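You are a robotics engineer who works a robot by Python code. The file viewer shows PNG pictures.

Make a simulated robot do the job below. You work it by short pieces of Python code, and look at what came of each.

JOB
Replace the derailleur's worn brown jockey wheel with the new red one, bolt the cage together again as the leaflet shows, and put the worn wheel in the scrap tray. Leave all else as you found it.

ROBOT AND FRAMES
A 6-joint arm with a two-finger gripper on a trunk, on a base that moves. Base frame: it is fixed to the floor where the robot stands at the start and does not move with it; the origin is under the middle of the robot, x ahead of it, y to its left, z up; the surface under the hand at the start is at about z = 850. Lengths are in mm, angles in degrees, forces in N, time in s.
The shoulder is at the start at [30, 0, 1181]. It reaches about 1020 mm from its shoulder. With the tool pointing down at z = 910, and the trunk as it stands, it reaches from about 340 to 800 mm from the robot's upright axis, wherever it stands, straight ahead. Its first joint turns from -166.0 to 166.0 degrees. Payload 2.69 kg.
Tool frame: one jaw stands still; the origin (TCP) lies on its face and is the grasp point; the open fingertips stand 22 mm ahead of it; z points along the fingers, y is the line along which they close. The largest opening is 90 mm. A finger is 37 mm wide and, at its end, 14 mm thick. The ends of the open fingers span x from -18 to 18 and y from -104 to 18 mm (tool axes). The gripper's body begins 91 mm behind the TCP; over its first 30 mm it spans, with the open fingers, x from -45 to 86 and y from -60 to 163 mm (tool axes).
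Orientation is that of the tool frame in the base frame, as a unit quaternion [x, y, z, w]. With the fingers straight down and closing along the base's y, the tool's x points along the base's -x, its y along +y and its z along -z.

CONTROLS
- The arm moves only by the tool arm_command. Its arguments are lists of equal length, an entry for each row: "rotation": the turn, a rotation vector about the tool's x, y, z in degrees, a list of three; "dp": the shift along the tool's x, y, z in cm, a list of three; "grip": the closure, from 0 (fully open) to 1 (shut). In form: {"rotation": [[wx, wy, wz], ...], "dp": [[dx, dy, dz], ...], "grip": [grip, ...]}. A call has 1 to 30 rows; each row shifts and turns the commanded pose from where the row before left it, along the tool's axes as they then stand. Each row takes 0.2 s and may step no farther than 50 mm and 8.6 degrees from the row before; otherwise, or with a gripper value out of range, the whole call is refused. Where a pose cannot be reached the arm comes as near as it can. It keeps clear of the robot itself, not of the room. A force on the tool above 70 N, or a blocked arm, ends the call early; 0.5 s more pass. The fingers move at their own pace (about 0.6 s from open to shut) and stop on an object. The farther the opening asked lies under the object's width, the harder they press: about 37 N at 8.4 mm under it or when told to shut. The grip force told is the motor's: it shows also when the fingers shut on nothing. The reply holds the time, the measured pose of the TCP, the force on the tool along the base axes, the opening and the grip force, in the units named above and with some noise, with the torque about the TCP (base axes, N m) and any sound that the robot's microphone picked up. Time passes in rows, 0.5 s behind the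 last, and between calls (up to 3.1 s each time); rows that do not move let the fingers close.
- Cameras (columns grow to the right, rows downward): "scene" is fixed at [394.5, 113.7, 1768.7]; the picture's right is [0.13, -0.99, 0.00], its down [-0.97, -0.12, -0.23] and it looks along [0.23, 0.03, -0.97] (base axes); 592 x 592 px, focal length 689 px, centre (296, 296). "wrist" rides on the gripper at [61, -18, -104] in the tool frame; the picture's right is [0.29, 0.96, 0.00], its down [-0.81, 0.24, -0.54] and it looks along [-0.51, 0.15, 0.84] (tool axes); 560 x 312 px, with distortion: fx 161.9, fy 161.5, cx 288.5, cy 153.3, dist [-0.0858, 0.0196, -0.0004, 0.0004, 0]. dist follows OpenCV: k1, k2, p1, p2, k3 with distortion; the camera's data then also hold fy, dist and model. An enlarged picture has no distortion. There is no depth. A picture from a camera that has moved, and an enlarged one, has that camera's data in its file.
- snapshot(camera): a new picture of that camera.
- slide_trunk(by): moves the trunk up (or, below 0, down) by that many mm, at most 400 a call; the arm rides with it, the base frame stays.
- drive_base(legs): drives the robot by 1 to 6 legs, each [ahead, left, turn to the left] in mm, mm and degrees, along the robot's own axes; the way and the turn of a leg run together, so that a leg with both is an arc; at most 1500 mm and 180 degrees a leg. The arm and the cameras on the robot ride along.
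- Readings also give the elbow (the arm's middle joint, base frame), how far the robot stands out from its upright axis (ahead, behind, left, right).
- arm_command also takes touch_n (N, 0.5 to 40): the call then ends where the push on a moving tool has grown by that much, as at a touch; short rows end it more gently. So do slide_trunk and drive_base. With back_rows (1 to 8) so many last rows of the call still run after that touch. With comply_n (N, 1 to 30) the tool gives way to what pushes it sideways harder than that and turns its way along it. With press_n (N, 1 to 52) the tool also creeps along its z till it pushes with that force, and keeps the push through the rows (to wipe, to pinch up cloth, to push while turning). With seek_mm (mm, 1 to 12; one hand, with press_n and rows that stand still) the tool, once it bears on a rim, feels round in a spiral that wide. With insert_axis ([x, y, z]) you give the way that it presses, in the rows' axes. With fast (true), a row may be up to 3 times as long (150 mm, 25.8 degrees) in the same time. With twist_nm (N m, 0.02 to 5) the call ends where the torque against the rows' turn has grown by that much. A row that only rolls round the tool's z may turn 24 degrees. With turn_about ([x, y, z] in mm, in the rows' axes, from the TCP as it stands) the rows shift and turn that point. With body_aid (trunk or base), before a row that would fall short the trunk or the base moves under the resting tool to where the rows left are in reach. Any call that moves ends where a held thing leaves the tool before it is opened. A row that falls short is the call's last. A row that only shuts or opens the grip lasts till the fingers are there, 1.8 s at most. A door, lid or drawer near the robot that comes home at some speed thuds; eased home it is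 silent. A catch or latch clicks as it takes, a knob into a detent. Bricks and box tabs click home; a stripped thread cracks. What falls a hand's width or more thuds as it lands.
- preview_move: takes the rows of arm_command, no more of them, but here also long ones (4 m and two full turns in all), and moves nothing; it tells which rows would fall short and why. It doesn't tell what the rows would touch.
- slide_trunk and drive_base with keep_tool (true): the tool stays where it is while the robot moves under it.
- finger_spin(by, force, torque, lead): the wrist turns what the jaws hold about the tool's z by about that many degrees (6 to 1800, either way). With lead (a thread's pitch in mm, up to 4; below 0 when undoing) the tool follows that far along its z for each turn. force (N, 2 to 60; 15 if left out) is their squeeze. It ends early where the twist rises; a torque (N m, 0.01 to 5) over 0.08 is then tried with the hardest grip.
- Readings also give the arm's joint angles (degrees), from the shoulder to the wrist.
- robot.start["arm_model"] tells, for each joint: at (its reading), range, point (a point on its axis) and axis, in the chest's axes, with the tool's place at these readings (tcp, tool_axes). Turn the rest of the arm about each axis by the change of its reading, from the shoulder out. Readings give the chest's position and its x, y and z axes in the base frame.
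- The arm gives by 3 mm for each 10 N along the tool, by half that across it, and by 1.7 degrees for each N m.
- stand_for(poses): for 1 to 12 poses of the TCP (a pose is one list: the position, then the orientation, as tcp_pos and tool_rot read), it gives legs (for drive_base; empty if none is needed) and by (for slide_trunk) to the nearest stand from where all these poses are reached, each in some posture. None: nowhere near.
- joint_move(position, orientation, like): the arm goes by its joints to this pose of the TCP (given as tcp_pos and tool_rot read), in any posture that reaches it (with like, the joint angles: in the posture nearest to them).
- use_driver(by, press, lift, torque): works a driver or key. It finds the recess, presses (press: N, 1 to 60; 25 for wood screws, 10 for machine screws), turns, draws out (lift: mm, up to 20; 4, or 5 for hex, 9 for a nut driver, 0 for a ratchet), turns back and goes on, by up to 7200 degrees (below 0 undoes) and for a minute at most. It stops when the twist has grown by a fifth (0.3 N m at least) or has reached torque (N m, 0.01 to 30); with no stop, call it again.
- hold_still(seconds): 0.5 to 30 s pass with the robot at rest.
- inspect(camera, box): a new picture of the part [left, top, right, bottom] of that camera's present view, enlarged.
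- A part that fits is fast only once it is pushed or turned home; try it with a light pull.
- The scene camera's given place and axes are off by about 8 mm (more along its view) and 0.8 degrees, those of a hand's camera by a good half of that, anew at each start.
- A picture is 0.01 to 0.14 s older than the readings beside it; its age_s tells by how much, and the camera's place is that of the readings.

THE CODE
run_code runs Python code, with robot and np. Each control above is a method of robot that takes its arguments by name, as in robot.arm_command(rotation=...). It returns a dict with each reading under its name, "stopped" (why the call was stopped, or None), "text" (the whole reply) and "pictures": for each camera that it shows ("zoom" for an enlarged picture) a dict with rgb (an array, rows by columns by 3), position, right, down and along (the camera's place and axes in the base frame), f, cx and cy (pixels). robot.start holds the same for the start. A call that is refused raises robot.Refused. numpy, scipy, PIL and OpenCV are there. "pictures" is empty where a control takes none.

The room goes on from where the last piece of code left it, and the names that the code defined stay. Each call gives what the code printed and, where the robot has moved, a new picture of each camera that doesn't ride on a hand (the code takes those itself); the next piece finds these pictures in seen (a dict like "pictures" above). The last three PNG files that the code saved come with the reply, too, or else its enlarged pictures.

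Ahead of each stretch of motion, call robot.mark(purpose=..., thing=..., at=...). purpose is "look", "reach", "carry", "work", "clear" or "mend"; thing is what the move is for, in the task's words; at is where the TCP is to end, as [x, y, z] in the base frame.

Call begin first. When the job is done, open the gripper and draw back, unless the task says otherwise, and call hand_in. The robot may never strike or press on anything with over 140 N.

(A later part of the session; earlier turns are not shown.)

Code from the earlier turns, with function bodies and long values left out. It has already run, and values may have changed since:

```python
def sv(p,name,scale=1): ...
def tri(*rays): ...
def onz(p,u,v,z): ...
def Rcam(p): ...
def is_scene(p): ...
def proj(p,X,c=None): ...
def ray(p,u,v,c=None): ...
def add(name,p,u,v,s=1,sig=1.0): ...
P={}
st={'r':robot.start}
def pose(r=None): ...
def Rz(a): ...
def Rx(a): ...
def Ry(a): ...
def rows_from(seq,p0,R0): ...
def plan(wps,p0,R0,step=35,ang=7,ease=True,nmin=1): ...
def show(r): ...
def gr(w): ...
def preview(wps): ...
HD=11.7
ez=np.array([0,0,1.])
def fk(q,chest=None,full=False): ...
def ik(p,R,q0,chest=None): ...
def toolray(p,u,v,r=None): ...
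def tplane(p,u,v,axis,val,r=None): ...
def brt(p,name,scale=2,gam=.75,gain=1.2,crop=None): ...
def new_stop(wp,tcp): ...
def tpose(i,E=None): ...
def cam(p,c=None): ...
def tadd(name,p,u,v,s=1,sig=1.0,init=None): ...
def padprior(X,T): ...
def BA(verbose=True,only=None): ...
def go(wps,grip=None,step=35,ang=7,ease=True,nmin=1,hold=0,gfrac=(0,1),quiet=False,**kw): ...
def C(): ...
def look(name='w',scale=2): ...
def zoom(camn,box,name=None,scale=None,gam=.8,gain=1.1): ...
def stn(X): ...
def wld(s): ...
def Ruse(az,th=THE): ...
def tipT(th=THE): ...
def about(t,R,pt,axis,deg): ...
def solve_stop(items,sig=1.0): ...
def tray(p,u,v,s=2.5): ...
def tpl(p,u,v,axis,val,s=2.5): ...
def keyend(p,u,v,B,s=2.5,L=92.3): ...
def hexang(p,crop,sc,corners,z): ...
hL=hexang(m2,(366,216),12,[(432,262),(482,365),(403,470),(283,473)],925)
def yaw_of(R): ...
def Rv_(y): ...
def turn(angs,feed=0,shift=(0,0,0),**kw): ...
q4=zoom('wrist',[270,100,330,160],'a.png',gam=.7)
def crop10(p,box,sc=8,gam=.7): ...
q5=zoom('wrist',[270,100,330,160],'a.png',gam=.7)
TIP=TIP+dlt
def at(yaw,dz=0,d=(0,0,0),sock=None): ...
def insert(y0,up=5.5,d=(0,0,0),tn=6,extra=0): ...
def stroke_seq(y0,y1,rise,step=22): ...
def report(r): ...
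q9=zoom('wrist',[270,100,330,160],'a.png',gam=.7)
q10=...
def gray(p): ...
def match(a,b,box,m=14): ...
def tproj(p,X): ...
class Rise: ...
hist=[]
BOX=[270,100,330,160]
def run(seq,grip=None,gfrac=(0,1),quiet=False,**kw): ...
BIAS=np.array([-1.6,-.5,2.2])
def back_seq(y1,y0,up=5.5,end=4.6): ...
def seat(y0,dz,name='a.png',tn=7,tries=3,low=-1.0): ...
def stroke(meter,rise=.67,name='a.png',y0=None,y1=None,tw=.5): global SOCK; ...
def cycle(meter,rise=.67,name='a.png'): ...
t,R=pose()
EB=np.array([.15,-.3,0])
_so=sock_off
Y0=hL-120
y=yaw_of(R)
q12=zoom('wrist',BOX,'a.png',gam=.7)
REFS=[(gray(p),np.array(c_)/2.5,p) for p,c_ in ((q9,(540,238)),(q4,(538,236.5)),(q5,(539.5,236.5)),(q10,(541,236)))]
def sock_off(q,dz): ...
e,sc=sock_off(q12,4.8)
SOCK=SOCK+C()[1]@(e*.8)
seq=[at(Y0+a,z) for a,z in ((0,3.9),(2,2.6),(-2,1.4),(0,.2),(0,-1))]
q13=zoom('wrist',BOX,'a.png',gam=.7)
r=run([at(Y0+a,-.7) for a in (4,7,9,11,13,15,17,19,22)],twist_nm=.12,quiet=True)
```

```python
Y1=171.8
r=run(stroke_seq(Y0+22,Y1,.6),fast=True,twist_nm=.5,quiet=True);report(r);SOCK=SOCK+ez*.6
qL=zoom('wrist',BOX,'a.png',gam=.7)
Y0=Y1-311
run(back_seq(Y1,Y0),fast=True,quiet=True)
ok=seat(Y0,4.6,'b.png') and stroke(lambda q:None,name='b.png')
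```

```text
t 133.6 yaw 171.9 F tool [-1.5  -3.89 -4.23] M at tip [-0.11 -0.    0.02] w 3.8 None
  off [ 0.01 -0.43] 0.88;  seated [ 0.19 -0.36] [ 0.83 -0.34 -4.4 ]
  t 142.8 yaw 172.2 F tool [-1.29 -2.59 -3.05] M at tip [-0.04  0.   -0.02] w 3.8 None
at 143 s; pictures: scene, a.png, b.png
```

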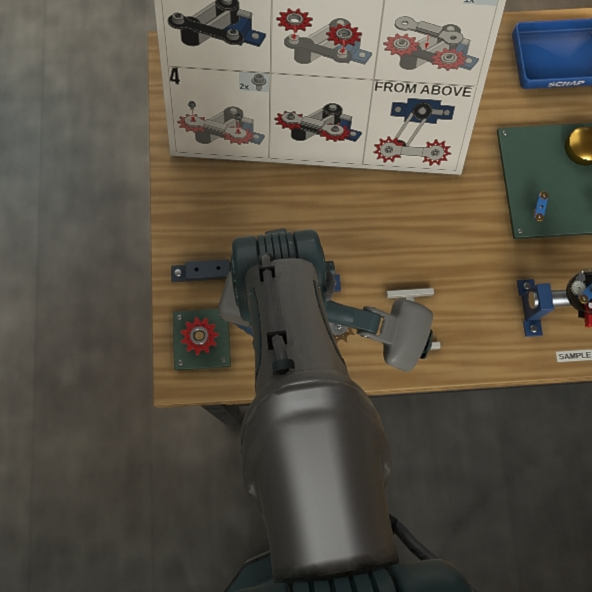

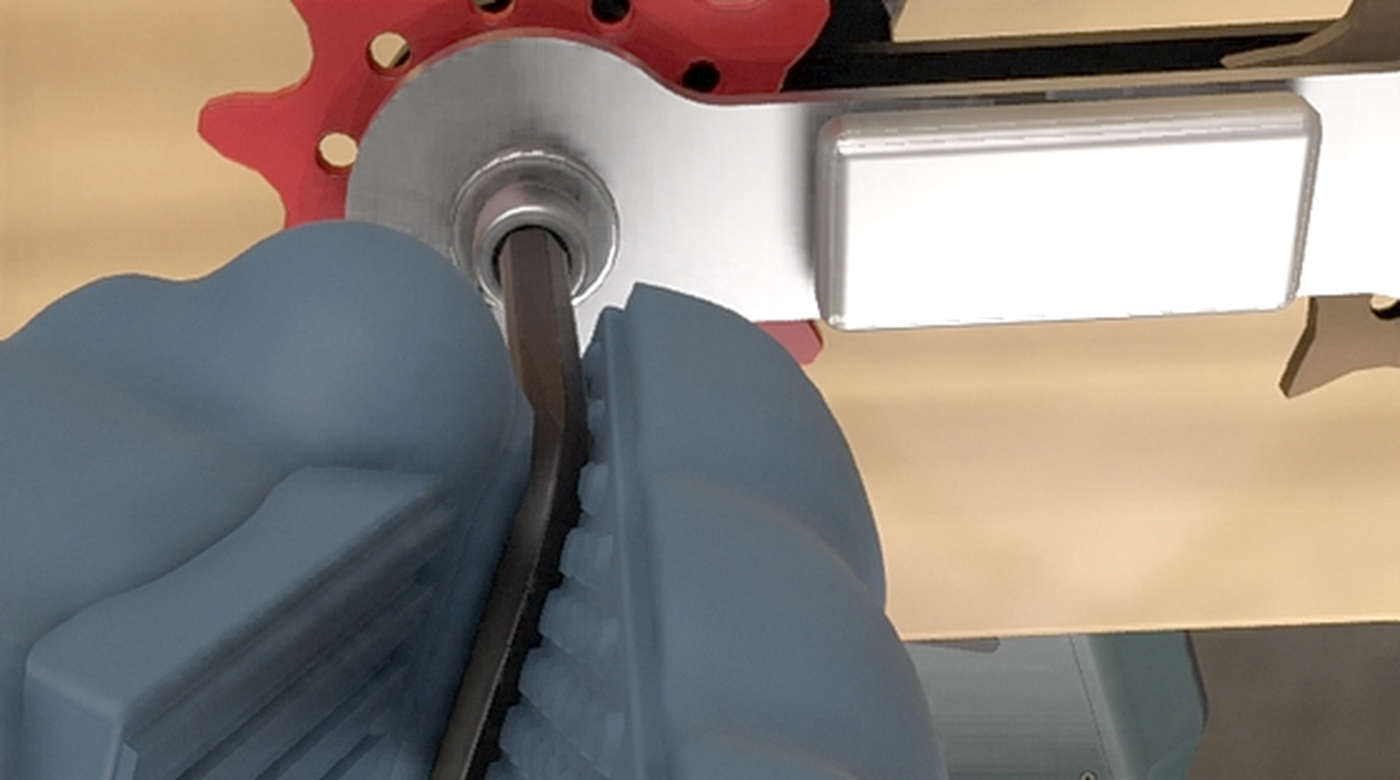

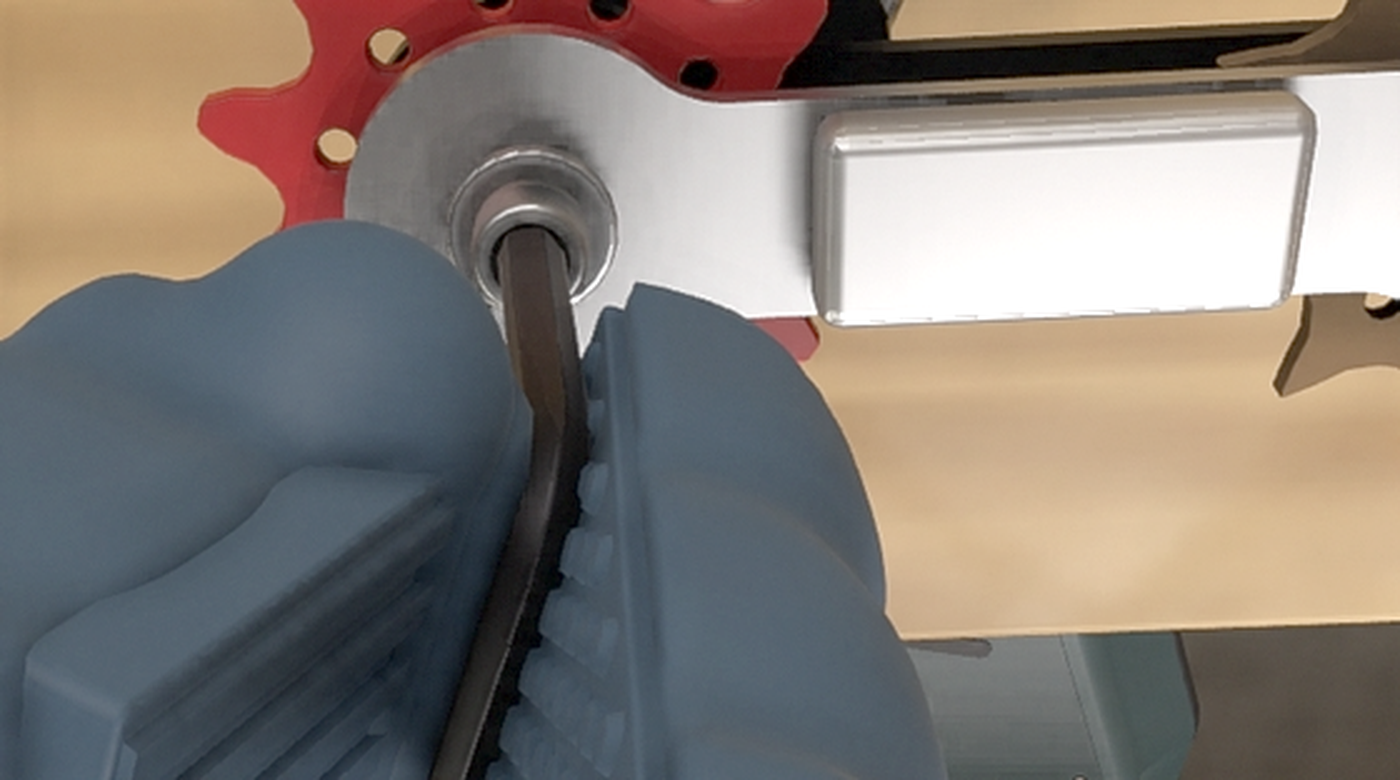

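```python
print(SOCK,TIP,EB,Y0,Y1,C())
print(list(P.keys()))
p=zoom('wrist',[0,0,560,312],'w0.png') if False else None
r=robot.snapshot(camera='wrist'); 
from PIL import Image
Image.fromarray(r['pictures']['wrist']['rgb']).resize((1400,780),Image.LANCZOS).save('w.png')
print(r['text'])
```

```text
[574.66 158.52 922.  ] [11.58 -2.85 34.6 ] [ 0.15 -0.3   0.  ] -139.2 171.8 (array([562.79, 157.35, 956.6 ]), array([[ 0.99, -0.14,  0.  ],
       [-0.14, -0.99,  0.  ],
       [ 0.  ,  0.  , -1.  ]]))
['key long tip', 'key dot', 'key short tip', 'far bar top corner R front', 'near bar top corner L front', 'strip near far bar L', 'bolt R', 'bolt L', 'pivot top', 'rivet R', 'hole R', 'hole L', 'holder rivet R', 'holder foot corner', 'new wheel', 'green rivet', 'green rivet2', 'plate rib corner', 'brown tooth', 'br top nearL', 'br top nearR', 'br top farL', 'br rivet', 'label corner', 'nb R front top', 'nb R back top', 'nb R front bot', 'nb L back top', 'green rivet3', 'green rivet4', 'holder rivet L', 'KE1']
taken
at 143 s; pictures: w.png
```

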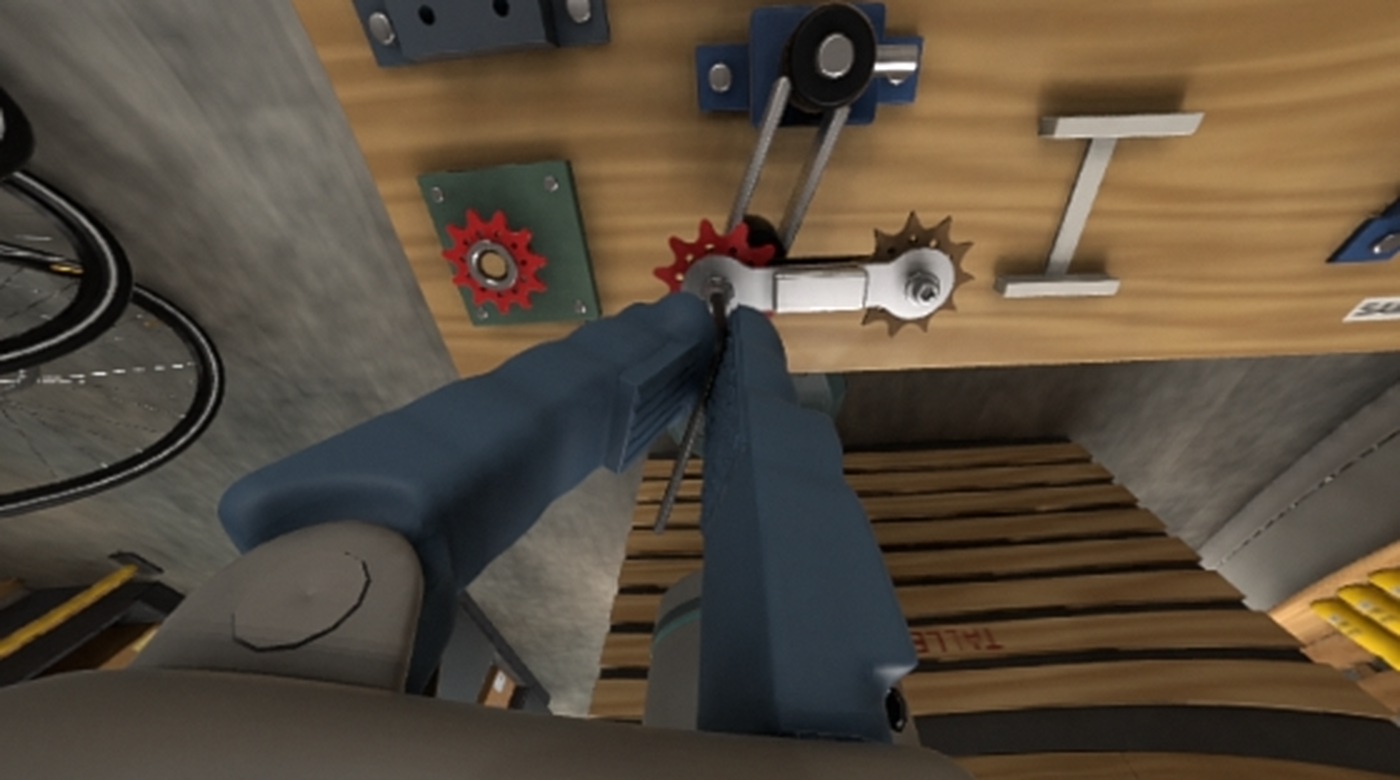

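```python
SOCK=SOCK+np.array([-.1,.4,.3])
robot.mark(purpose='work',thing='cage bolt at the red wheel: undo with hex key',at=at(Y1,1.3)[0].tolist())
q2L=zoom('wrist',BOX,'z2.png',gam=.7)
ok=cycle(lambda q:None,name='z3.png');print(ok)
if ok:ok=cycle(lambda q:None,name='z4.png');print(ok)
```

```text
off [1.04 0.29] 0.87;  seated [ 0.16 -0.09] [-1.79 -0.22 -5.7 ]
  t 151.7 yaw 171.4 F tool [-1.26 -2.79 -3.96] M at tip [-0.06 -0.03 -0.01] w 3.8 None
True
  off [0.57 0.39] 0.88;  seated [ 0.18 -0.28] [-0.48 -1.74 -5.6 ]
  t 160.5 yaw 171.5 F tool [-1.49 -3.27 -5.37] M at tip [-0.08  0.01  0.01] w 3.8 None
True
at 160 s; pictures: scene, z2.png, z3.png, z4.png
```

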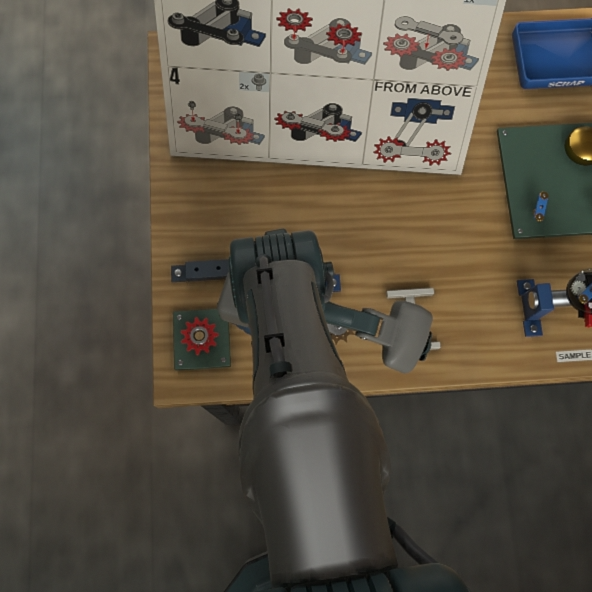

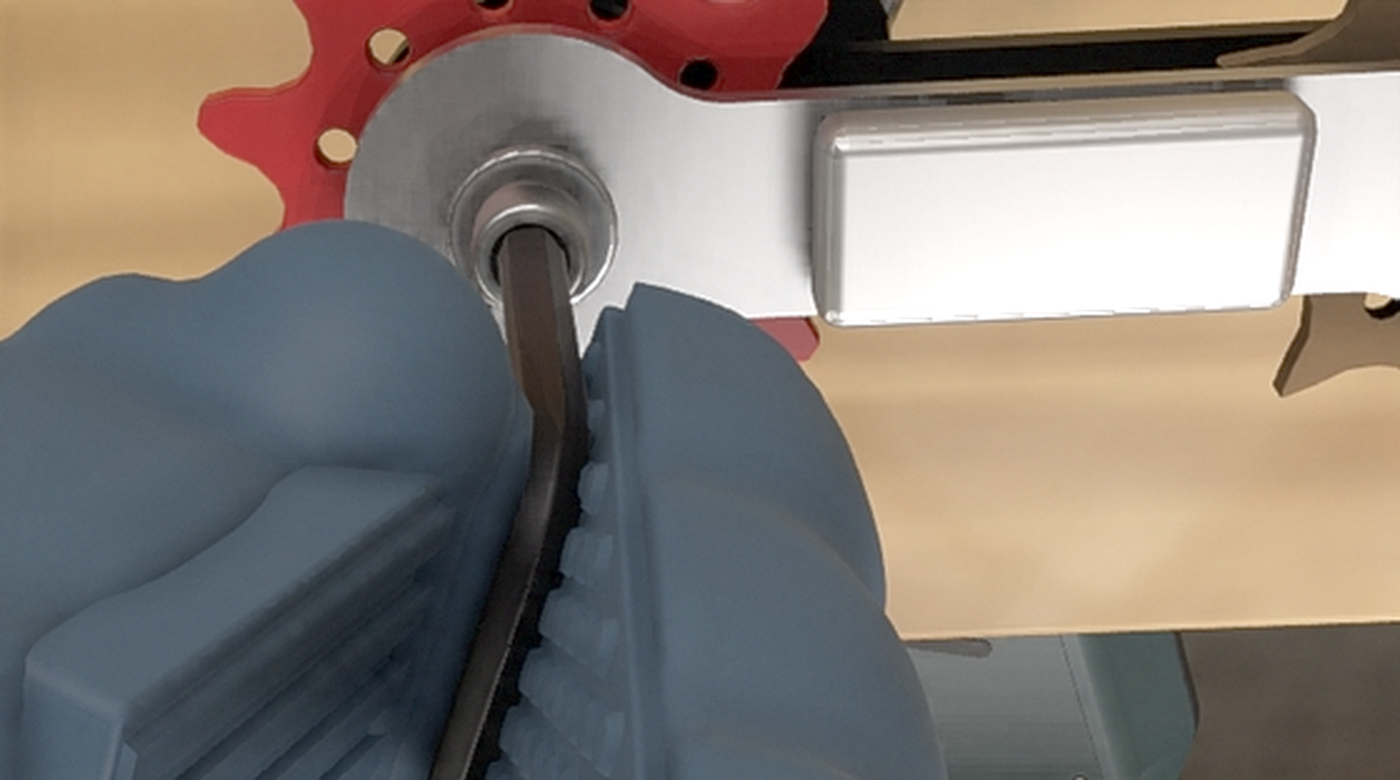

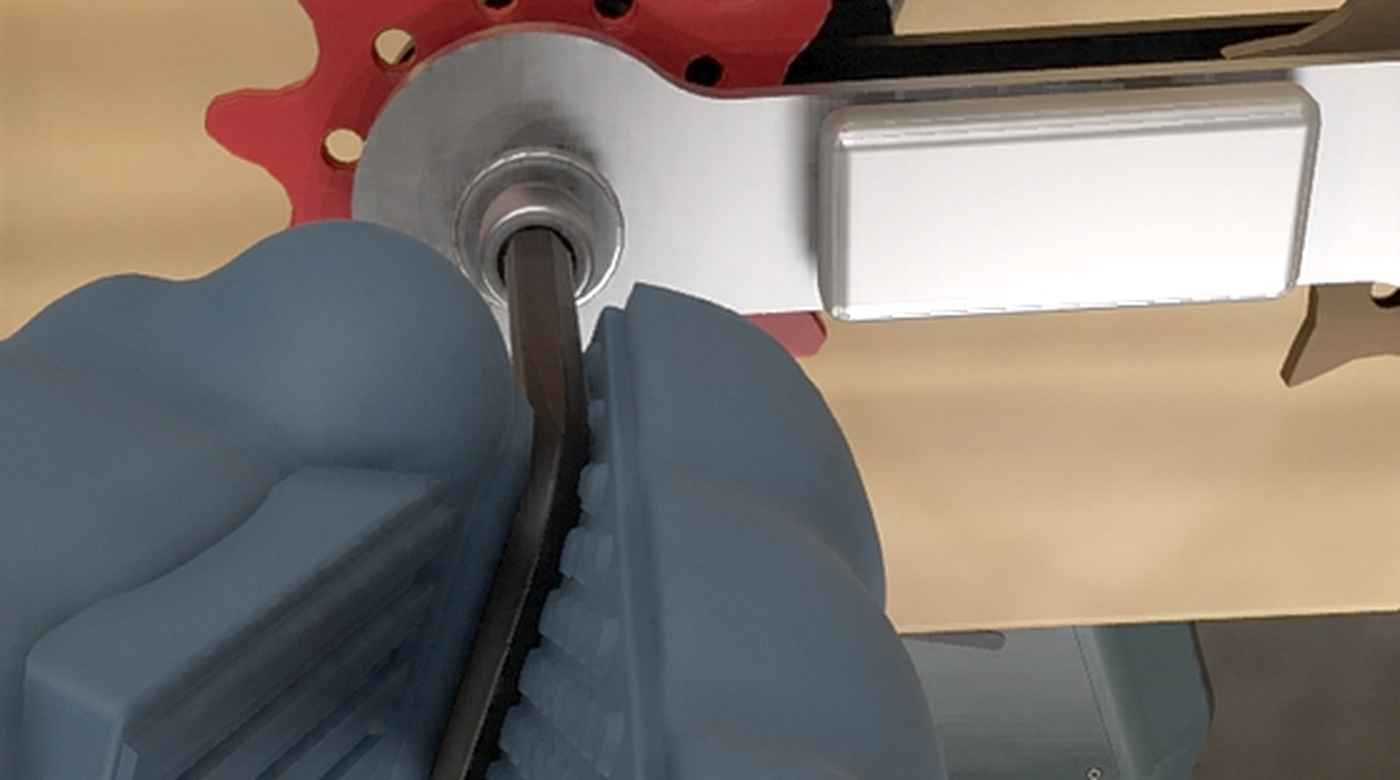

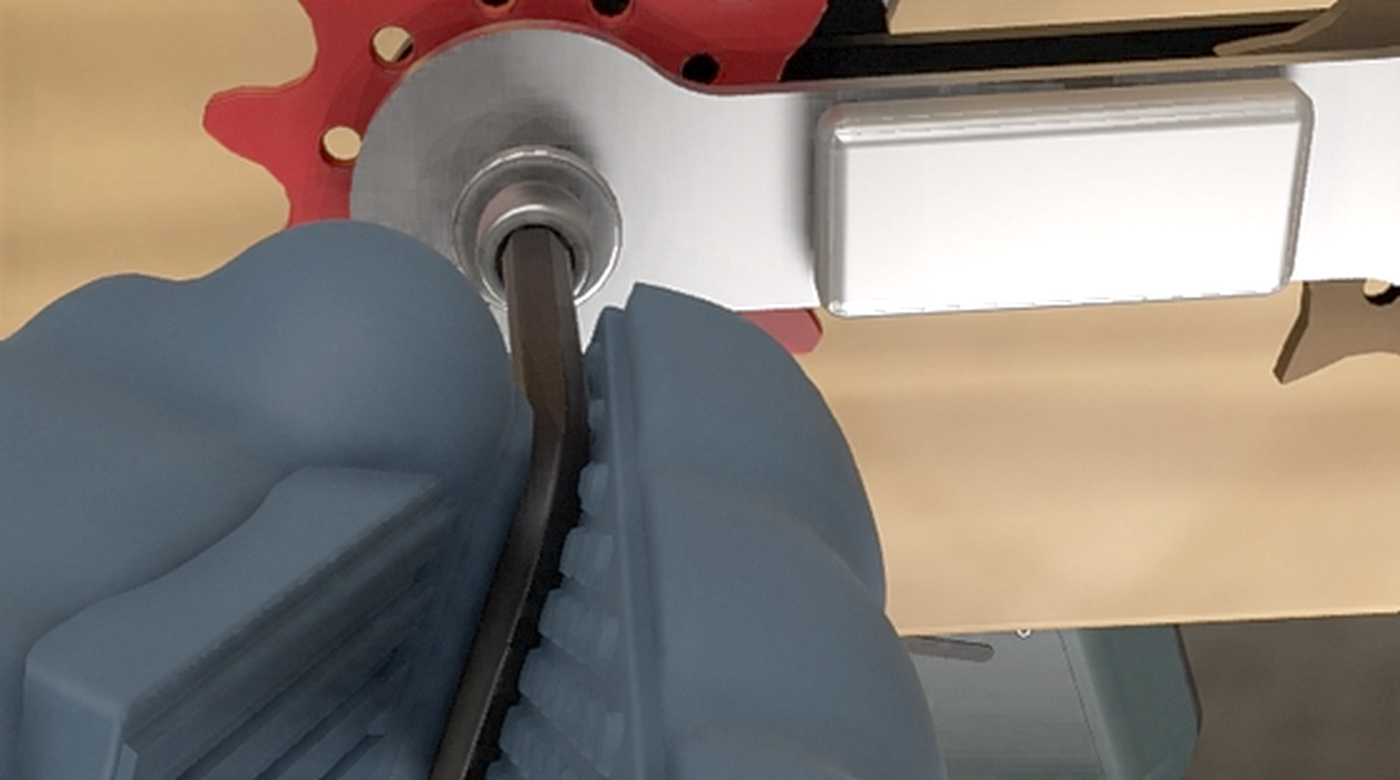

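```python
q4L=hist[-1]
run(back_seq(Y1,Y0),fast=True,quiet=True)
ok=seat(Y0,4.6,'z5.png') and stroke(lambda q:None,.67,'z5.png',y1=184.5)
print(ok,SOCK,st['r']['text'])
q5L=hist[-1]
```

```text
off [-0.01 -0.35] 0.87;  seated [ 0.23 -0.22] [ 0.79 -0.77 -1.4 ]
  t 169.9 yaw -175.6 F tool [ 0.42 -0.16  0.5 ] M at tip [ 0.01  0.02 -0.01] w 3.8 None
True [574.56 158.92 924.31] time_s: 169.9
tcp_pos: [561.1, 154.5, 961.0]
tool_rot: [0.999, 0.038, -0.002, -0.005]
wrist_force: [0.4, 0.2, -0.5]
moment: [0.02, -0.03, 0.01]
gripper_width: 3.8
grasp_force: 34.2
joint angles: [-16.0, 39.1, 0.0, 102.6, 1.0, 38.2, -169.1]
elbow: [307.1, 79.6, 1472.1]
joints allow a turn about the tool's z of: [340.0, 0.0]
trunk travel left (down, up): [-250.0, 290.0]
robot x, y, heading: [-5.9, 0.8, 0.1]
stands out: [647.0, 270.0, 270.0, 270.0]
chest position: [3.8, 0.7, 1181.1]
chest axes: [[1.0, -0.0001, -0.0033], [0.0001, 1.0, -0.0009], [0.0033, 0.0009, 1.0]]
at 170 s; pictures: scene, z5.png
```

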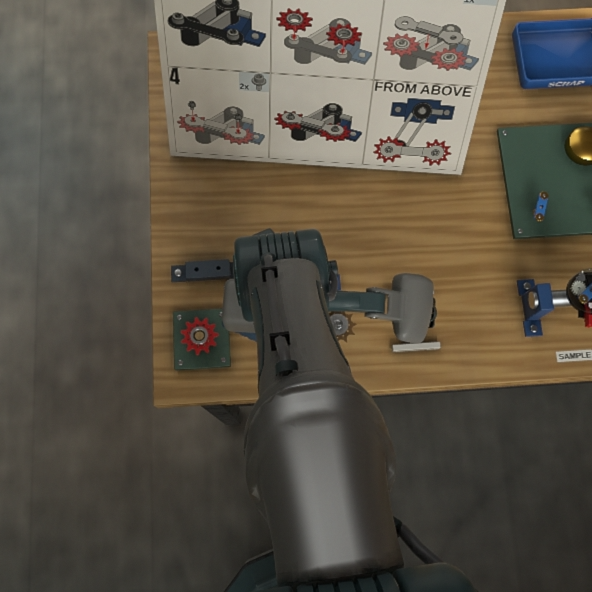

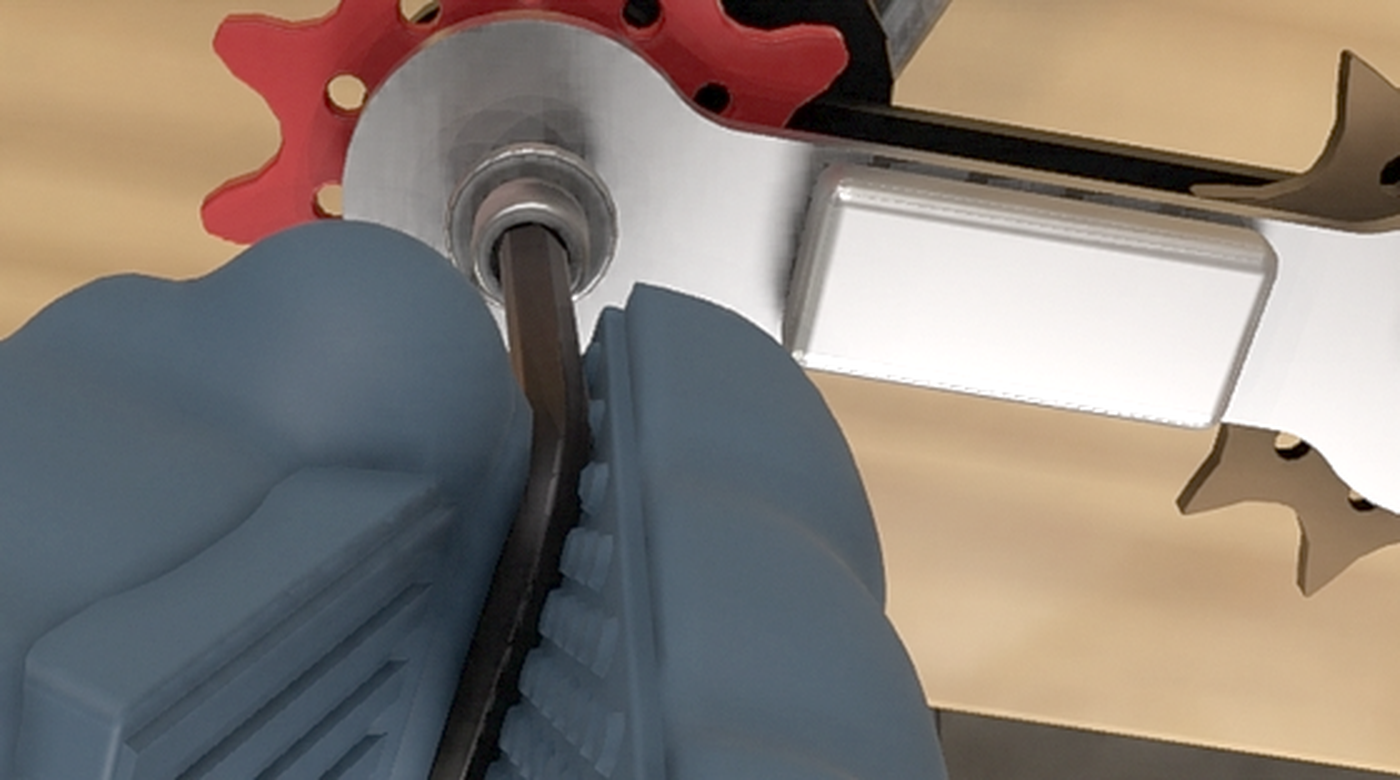

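```python
robot.mark(purpose='clear',thing='hex key out of the undone bolt',at=at(174,14)[0].tolist())
run([at(179.5,.3),at(176,2.8),at(174,6),at(172,11),at(171.8,14)],quiet=True);report(st['r'])
q6=zoom('wrist',[270,95,390,160],'a.png',gam=.7)
q7=zoom('wrist',[272,100,302,130],'b.png',gam=.7)
q8=zoom('wrist',[352,100,382,130],'c.png',gam=.7)
```

```text
t 171.1 yaw 171.4 F tool [0.35 0.96 0.09] M at tip [ 0.02  0.02 -0.02] w 3.8 None
at 171 s; pictures: scene, a.png, b.png, c.png
```

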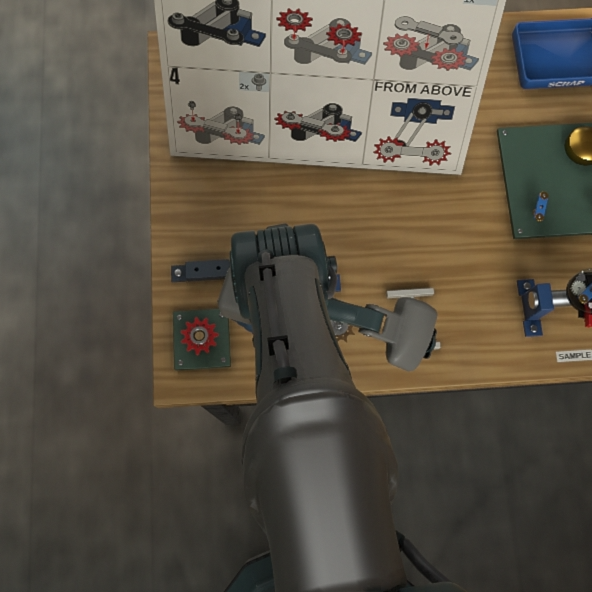

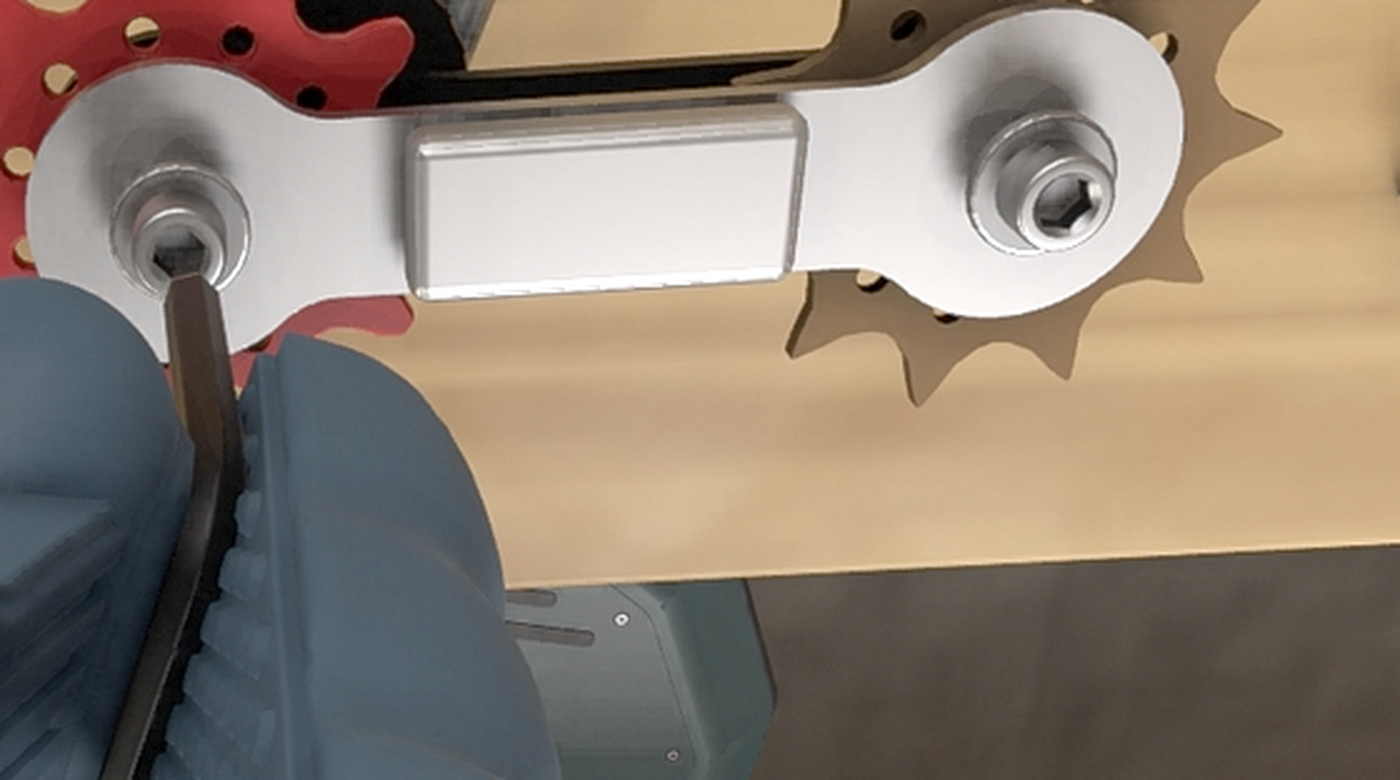

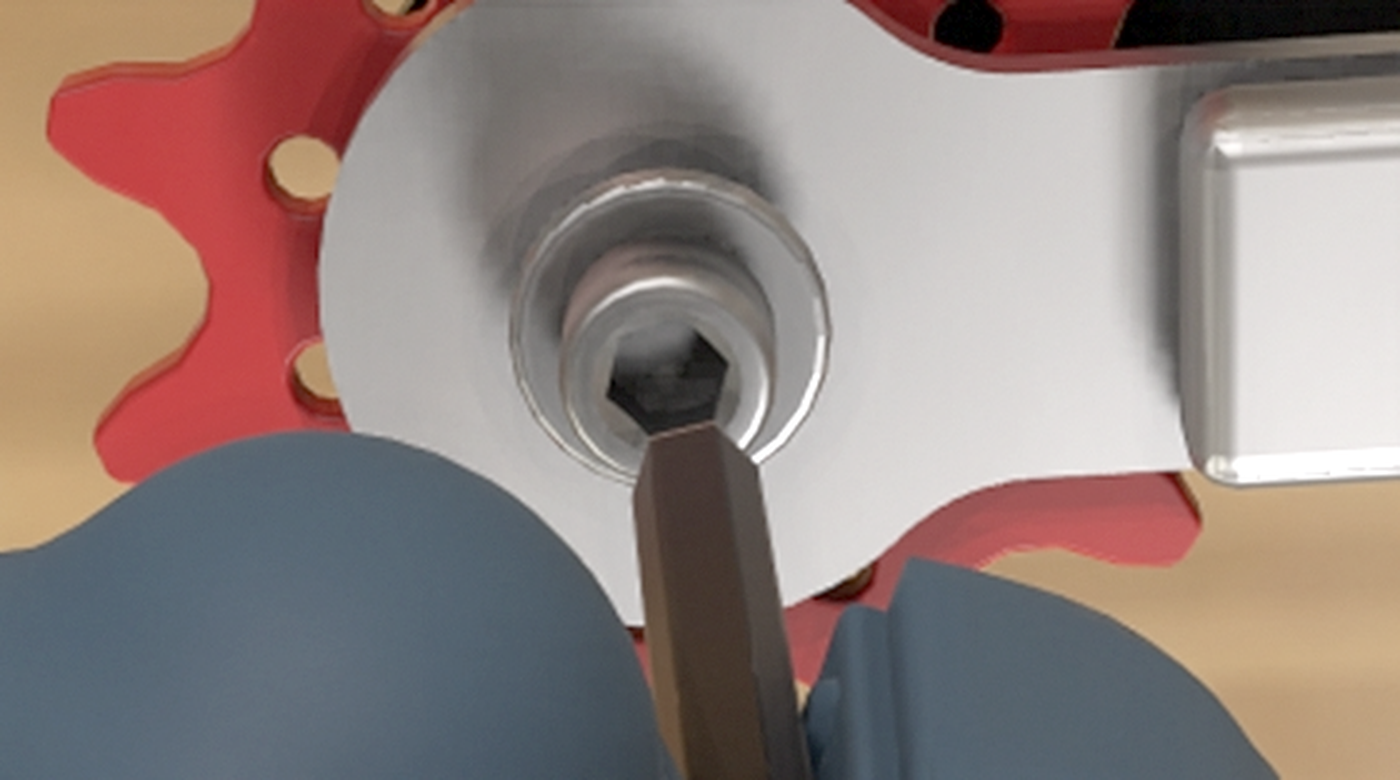

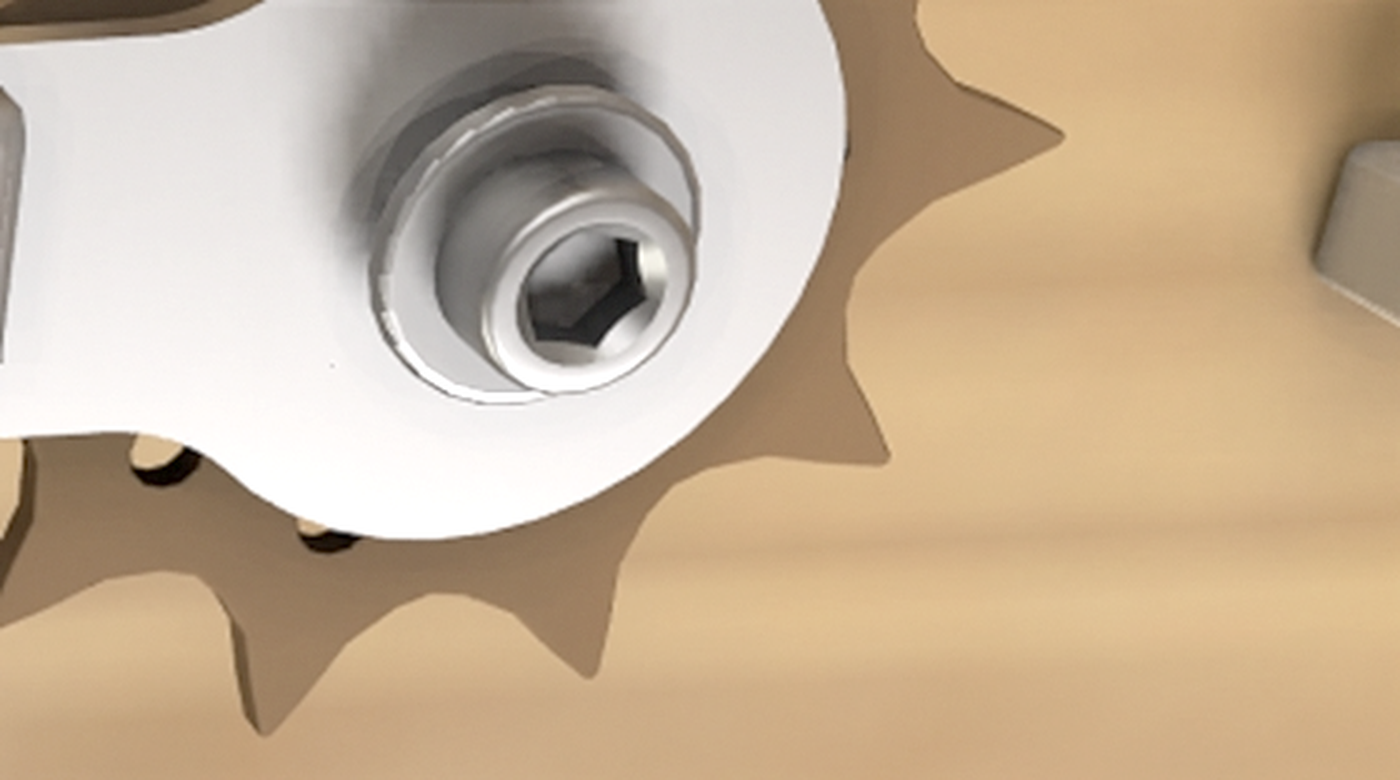

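```python
def circ(p,pts,z,s=2.5):
    Q=np.array([onz(p,u/s,v/s,z)[:2] for u,v in pts])
    A=np.c_[2*Q,np.ones(len(Q))];c=np.linalg.lstsq(A,(Q**2).sum(1),rcond=None)[0]
    r=np.sqrt(c[2]+c[:2]@c[:2]);return np.r_[c[:2],r,np.std(np.linalg.norm(Q-c[:2],axis=1))]
import cv2
from scipy.ndimage import map_coordinates, gaussian_filter
def topview(p,cen,z,half=16,k=25,rot=0):
    g=(np.arange(2*half*k)+.5)/k-half
    X,Y=np.meshgrid(g,g)
    e1=Rz(HD+rot)@[0,-1,0];e2=Rz(HD+rot)@[-1,0,0]
    W=np.array([cen[0],cen[1],z])+X[...,None]*e1+Y[...,None]*e2
    uv=proj(p,W).astype(np.float32)
    return cv2.remap(p['rgb'],uv[...,0]-.5,uv[...,1]-.5,cv2.INTER_CUBIC)
for nm,p,zf,h1,h2 in (('z2',q2L,921.85,(337,147),(387,47)),('z4',q4L,923.2,(342,144),(392,45)),('z5',q5L,923.8,(330,200),(347,92)),('now',q7,923.8,(302,167),None)):
    print(nm,onz(p,h1[0]/2.5,h1[1]/2.5,912.5))
print('z2',circ(q2L,[(449,220),(535,149),(619,220),(475,172),(598,175),(600,280)],921.85))
print('z4',circ(q4L,[(453,220),(538,146),(622,220),(478,168),(600,172),(603,278)],923.2))
print('now fl',circ(q7,[(510,320),(670,172),(830,325),(552,220),(785,215),(790,430),(560,440)],923.8))
print('now head',circ(q7,[(598,378),(668,312),(737,372),(718,325),(615,330),(615,425)],928.8))
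print('now plate',circ(q7,[(320,280),(347,425),(470,3),(370,120),(635,627),(785,606),(880,560)],919.5))
print('R fl',circ(q8,[(370,285),(560,88),(700,205),(495,405),(420,160),(660,125),(410,370)],923.8))
print('R head',circ(q8,[(518,305),(612,222),(667,272),(572,363),(548,250),(640,335)],928.8))
print('R plate',circ(q8,[(847,120),(820,0),(790,320),(600,495),(420,540),(280,510)],919.5))
ims=[topview(q7,P['bolt L'],923.8),topview(q8,P['bolt R'],923.8)]
Image.fromarray(np.hstack(ims)).save('a.png')
```

```text
z2 [574.05 174.22 912.5 ]
z4 [573.66 173.51 912.5 ]
z5 [566.42 171.87 912.5 ]
now [574.72 172.95 912.5 ]
z2 [573.38 159.23   5.99   0.06]
z4 [573.22 158.47   6.05   0.03]
now fl [574.07 157.78   6.09   0.05]
now head [573.91 157.73   2.64   0.08]
now plate [573.57 157.98  13.47   0.11]
R fl [588.62  86.     6.16   0.08]
R head [588.55  85.58   2.71   0.02]
R plate [588.5   85.87  13.47   0.03]
at 171 s; pictures: a.png
```

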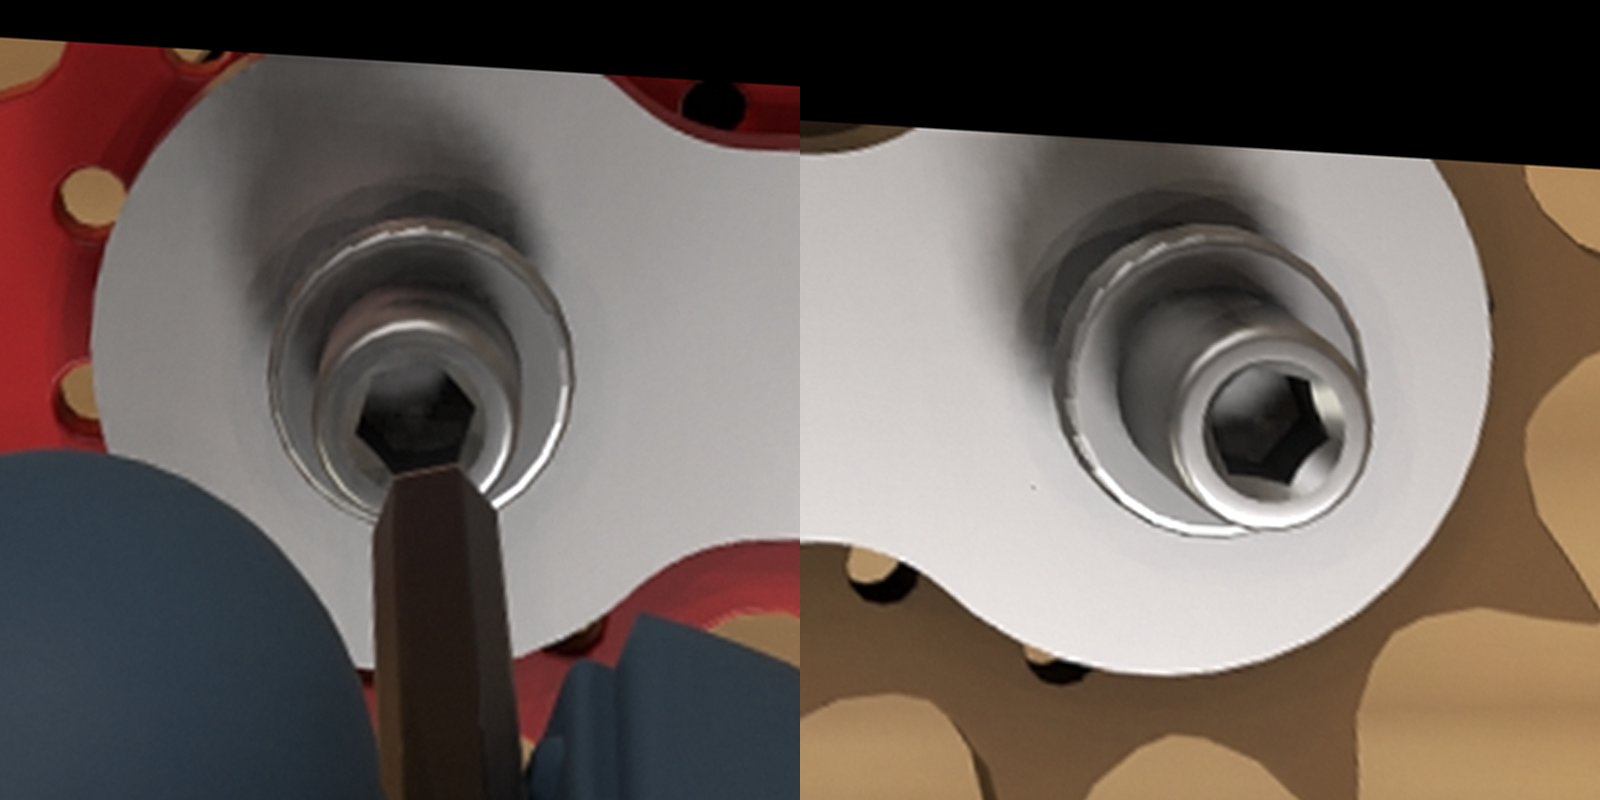

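```python
robot.mark(purpose='work',thing='cage bolt at the red wheel: last half turn',at=at(184.5,0)[0].tolist())
SOCK=SOCK+np.array([0,0,-.2])
ya=-6.5
fs=np.cumsum([.5,1,1,1,1,1,1,1,.4]);fs/=fs[-1]
run([at(171.8+(ya-171.8)*f,14+(4.6-14)*min(1,f*1.0)) for f in fs],fast=True,quiet=True)
ok=seat(ya,4.6,'a.png')
qa=zoom('wrist',BOX,'b.png',gam=.7)
if ok: ok=stroke(lambda q:None,0.1,'z6.png',y0=ya,y1=184.5);q6L=hist[-1]
print(ok)
```

```text
off [-0.97  2.11] 0.64;  off [-0.13  0.37] 0.66;  seated [ 0.19 -0.24] [-2.71  0.91 -0.6 ]
  t 179.1 yaw -174.6 F tool [ 1.37 -1.79 -1.08] M at tip [-0.02 -0.04 -0.01] w 3.8 None
True
at 179 s; pictures: scene, b.png, z6.png
```

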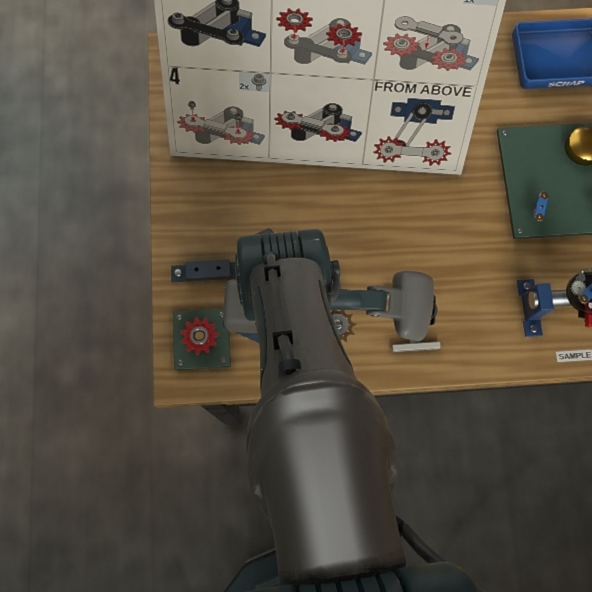

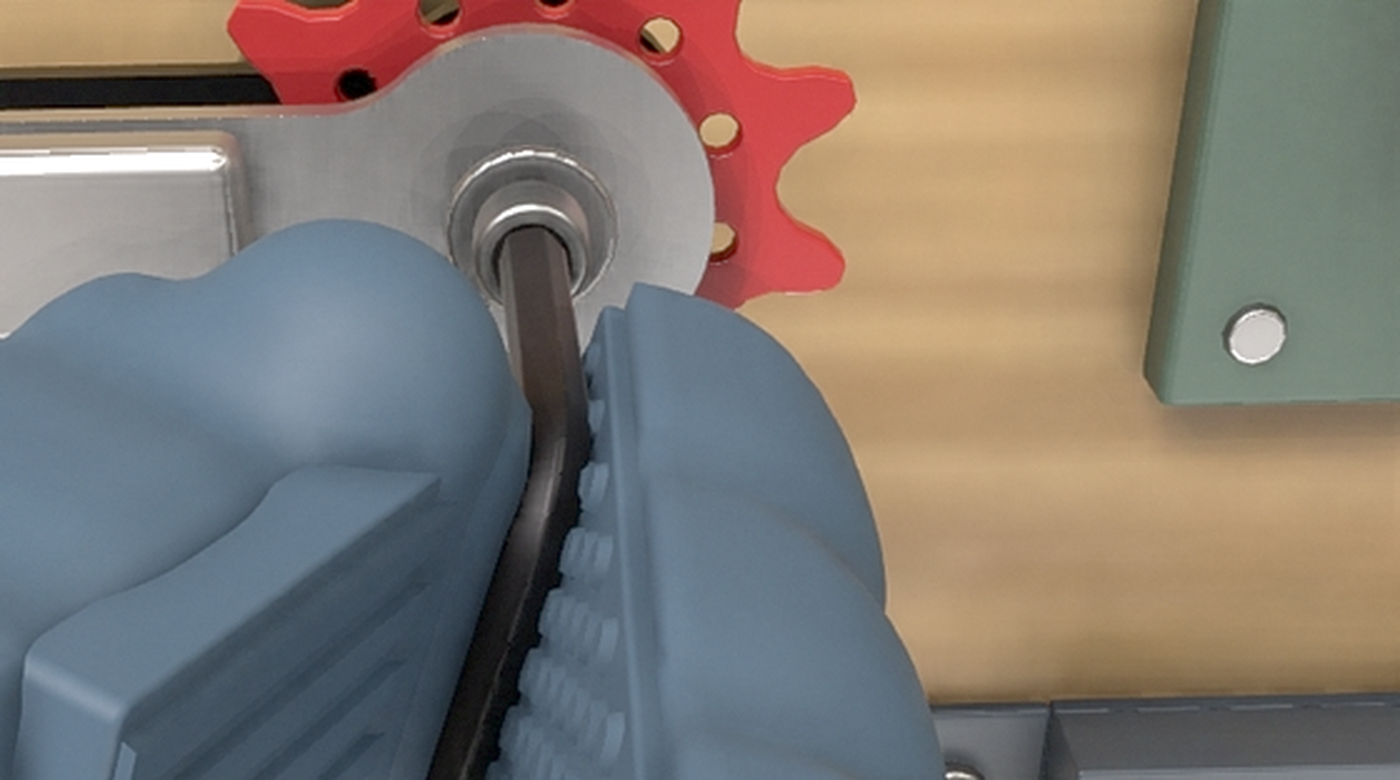

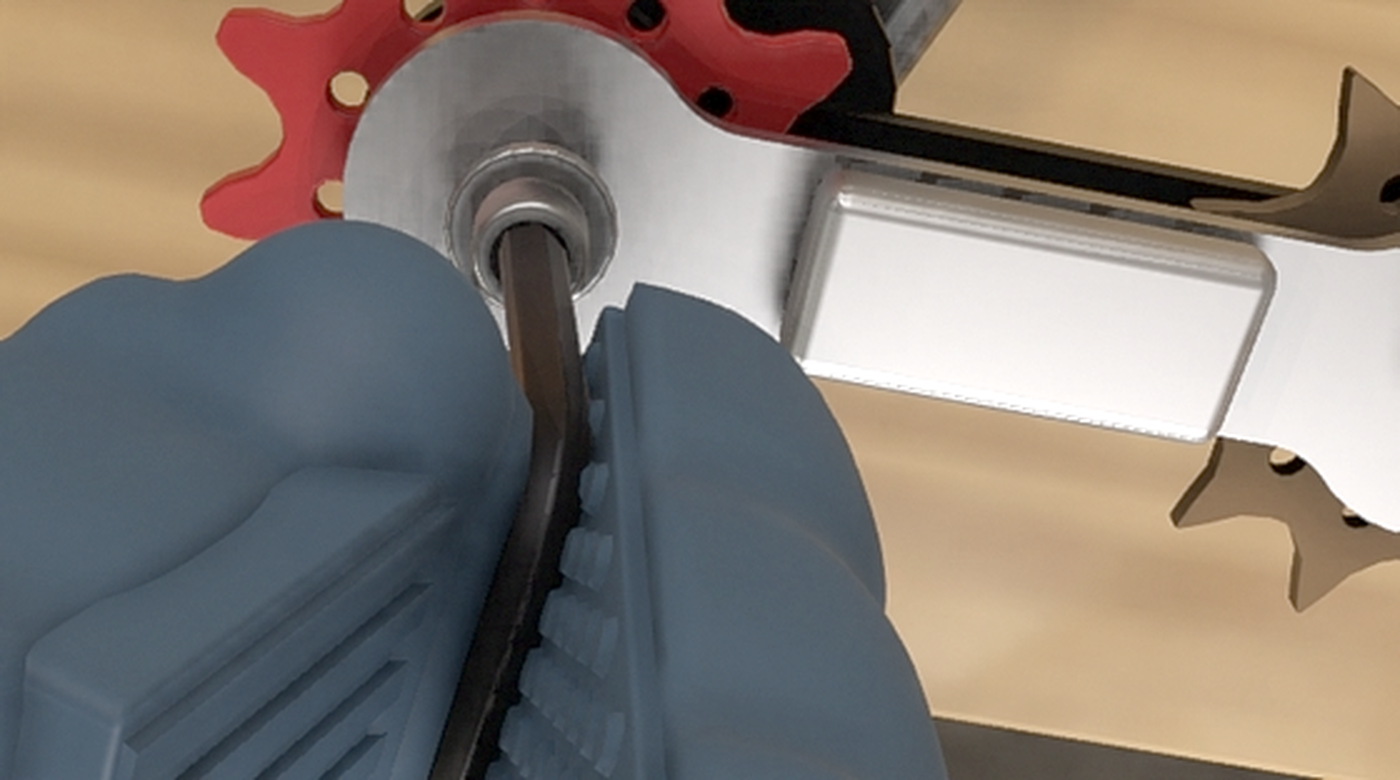

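```python
def tv(p,z):
    t,R=tpose(p['stop']);c=t+R@TIP
    return cv2.cvtColor(topview(p,c,z,half=26,k=12),cv2.COLOR_RGB2GRAY).astype(np.float32)
def shift(a,b,box,m=20):
    T=a[box[1]:box[3],box[0]:box[2]];S=b[box[1]-m:box[3]+m,box[0]-m:box[2]+m]
    r=cv2.matchTemplate(S,T,cv2.TM_CCOEFF_NORMED);j,i=np.unravel_index(r.argmax(),r.shape)
    f=lambda l,c,r_:(l-r_)/(2*(l-2*c+r_))
    return np.array([i-m+f(*r[j,i-1:i+2]),j-m+f(*r[j-1:j+2,i])])/12,r.max()
Image.fromarray(np.hstack([tv(q5L,923.8),tv(q6L,923.8)]).astype(np.uint8)).save('a.png')
for nm,pa,pb in (('2-4',q2L,q4L),('4-5',q4L,q5L),('5-6',q5L,q6L)):
    a,b=tv(pa,923.8),tv(pb,923.8)
    print(nm,'flange',shift(a,b,(240,225,390,300)),'hole',shift(a,b,(110,200,165,270)),'hole2',shift(a,b,(420,140,500,220)))
```

```text
2-4 flange (array([0.22, 1.09]), np.float32(0.961986)) hole (array([-0.02,  0.78]), np.float32(0.9888523)) hole2 (array([0.35, 0.56]), np.float32(0.9977769))
4-5 flange (array([-0.38, -0.13]), np.float32(0.8670905)) hole (array([-1.46, -0.62]), np.float32(0.9718016)) hole2 (array([-1.19, -0.57]), np.float32(0.9955823))
5-6 flange (array([-0.04,  0.04]), np.float32(0.97336215)) hole (array([-0.05,  0.13]), np.float32(0.9875545)) hole2 (array([-0.04,  0.11]), np.float32(0.99800426))
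at 179 s; pictures: a.png
```

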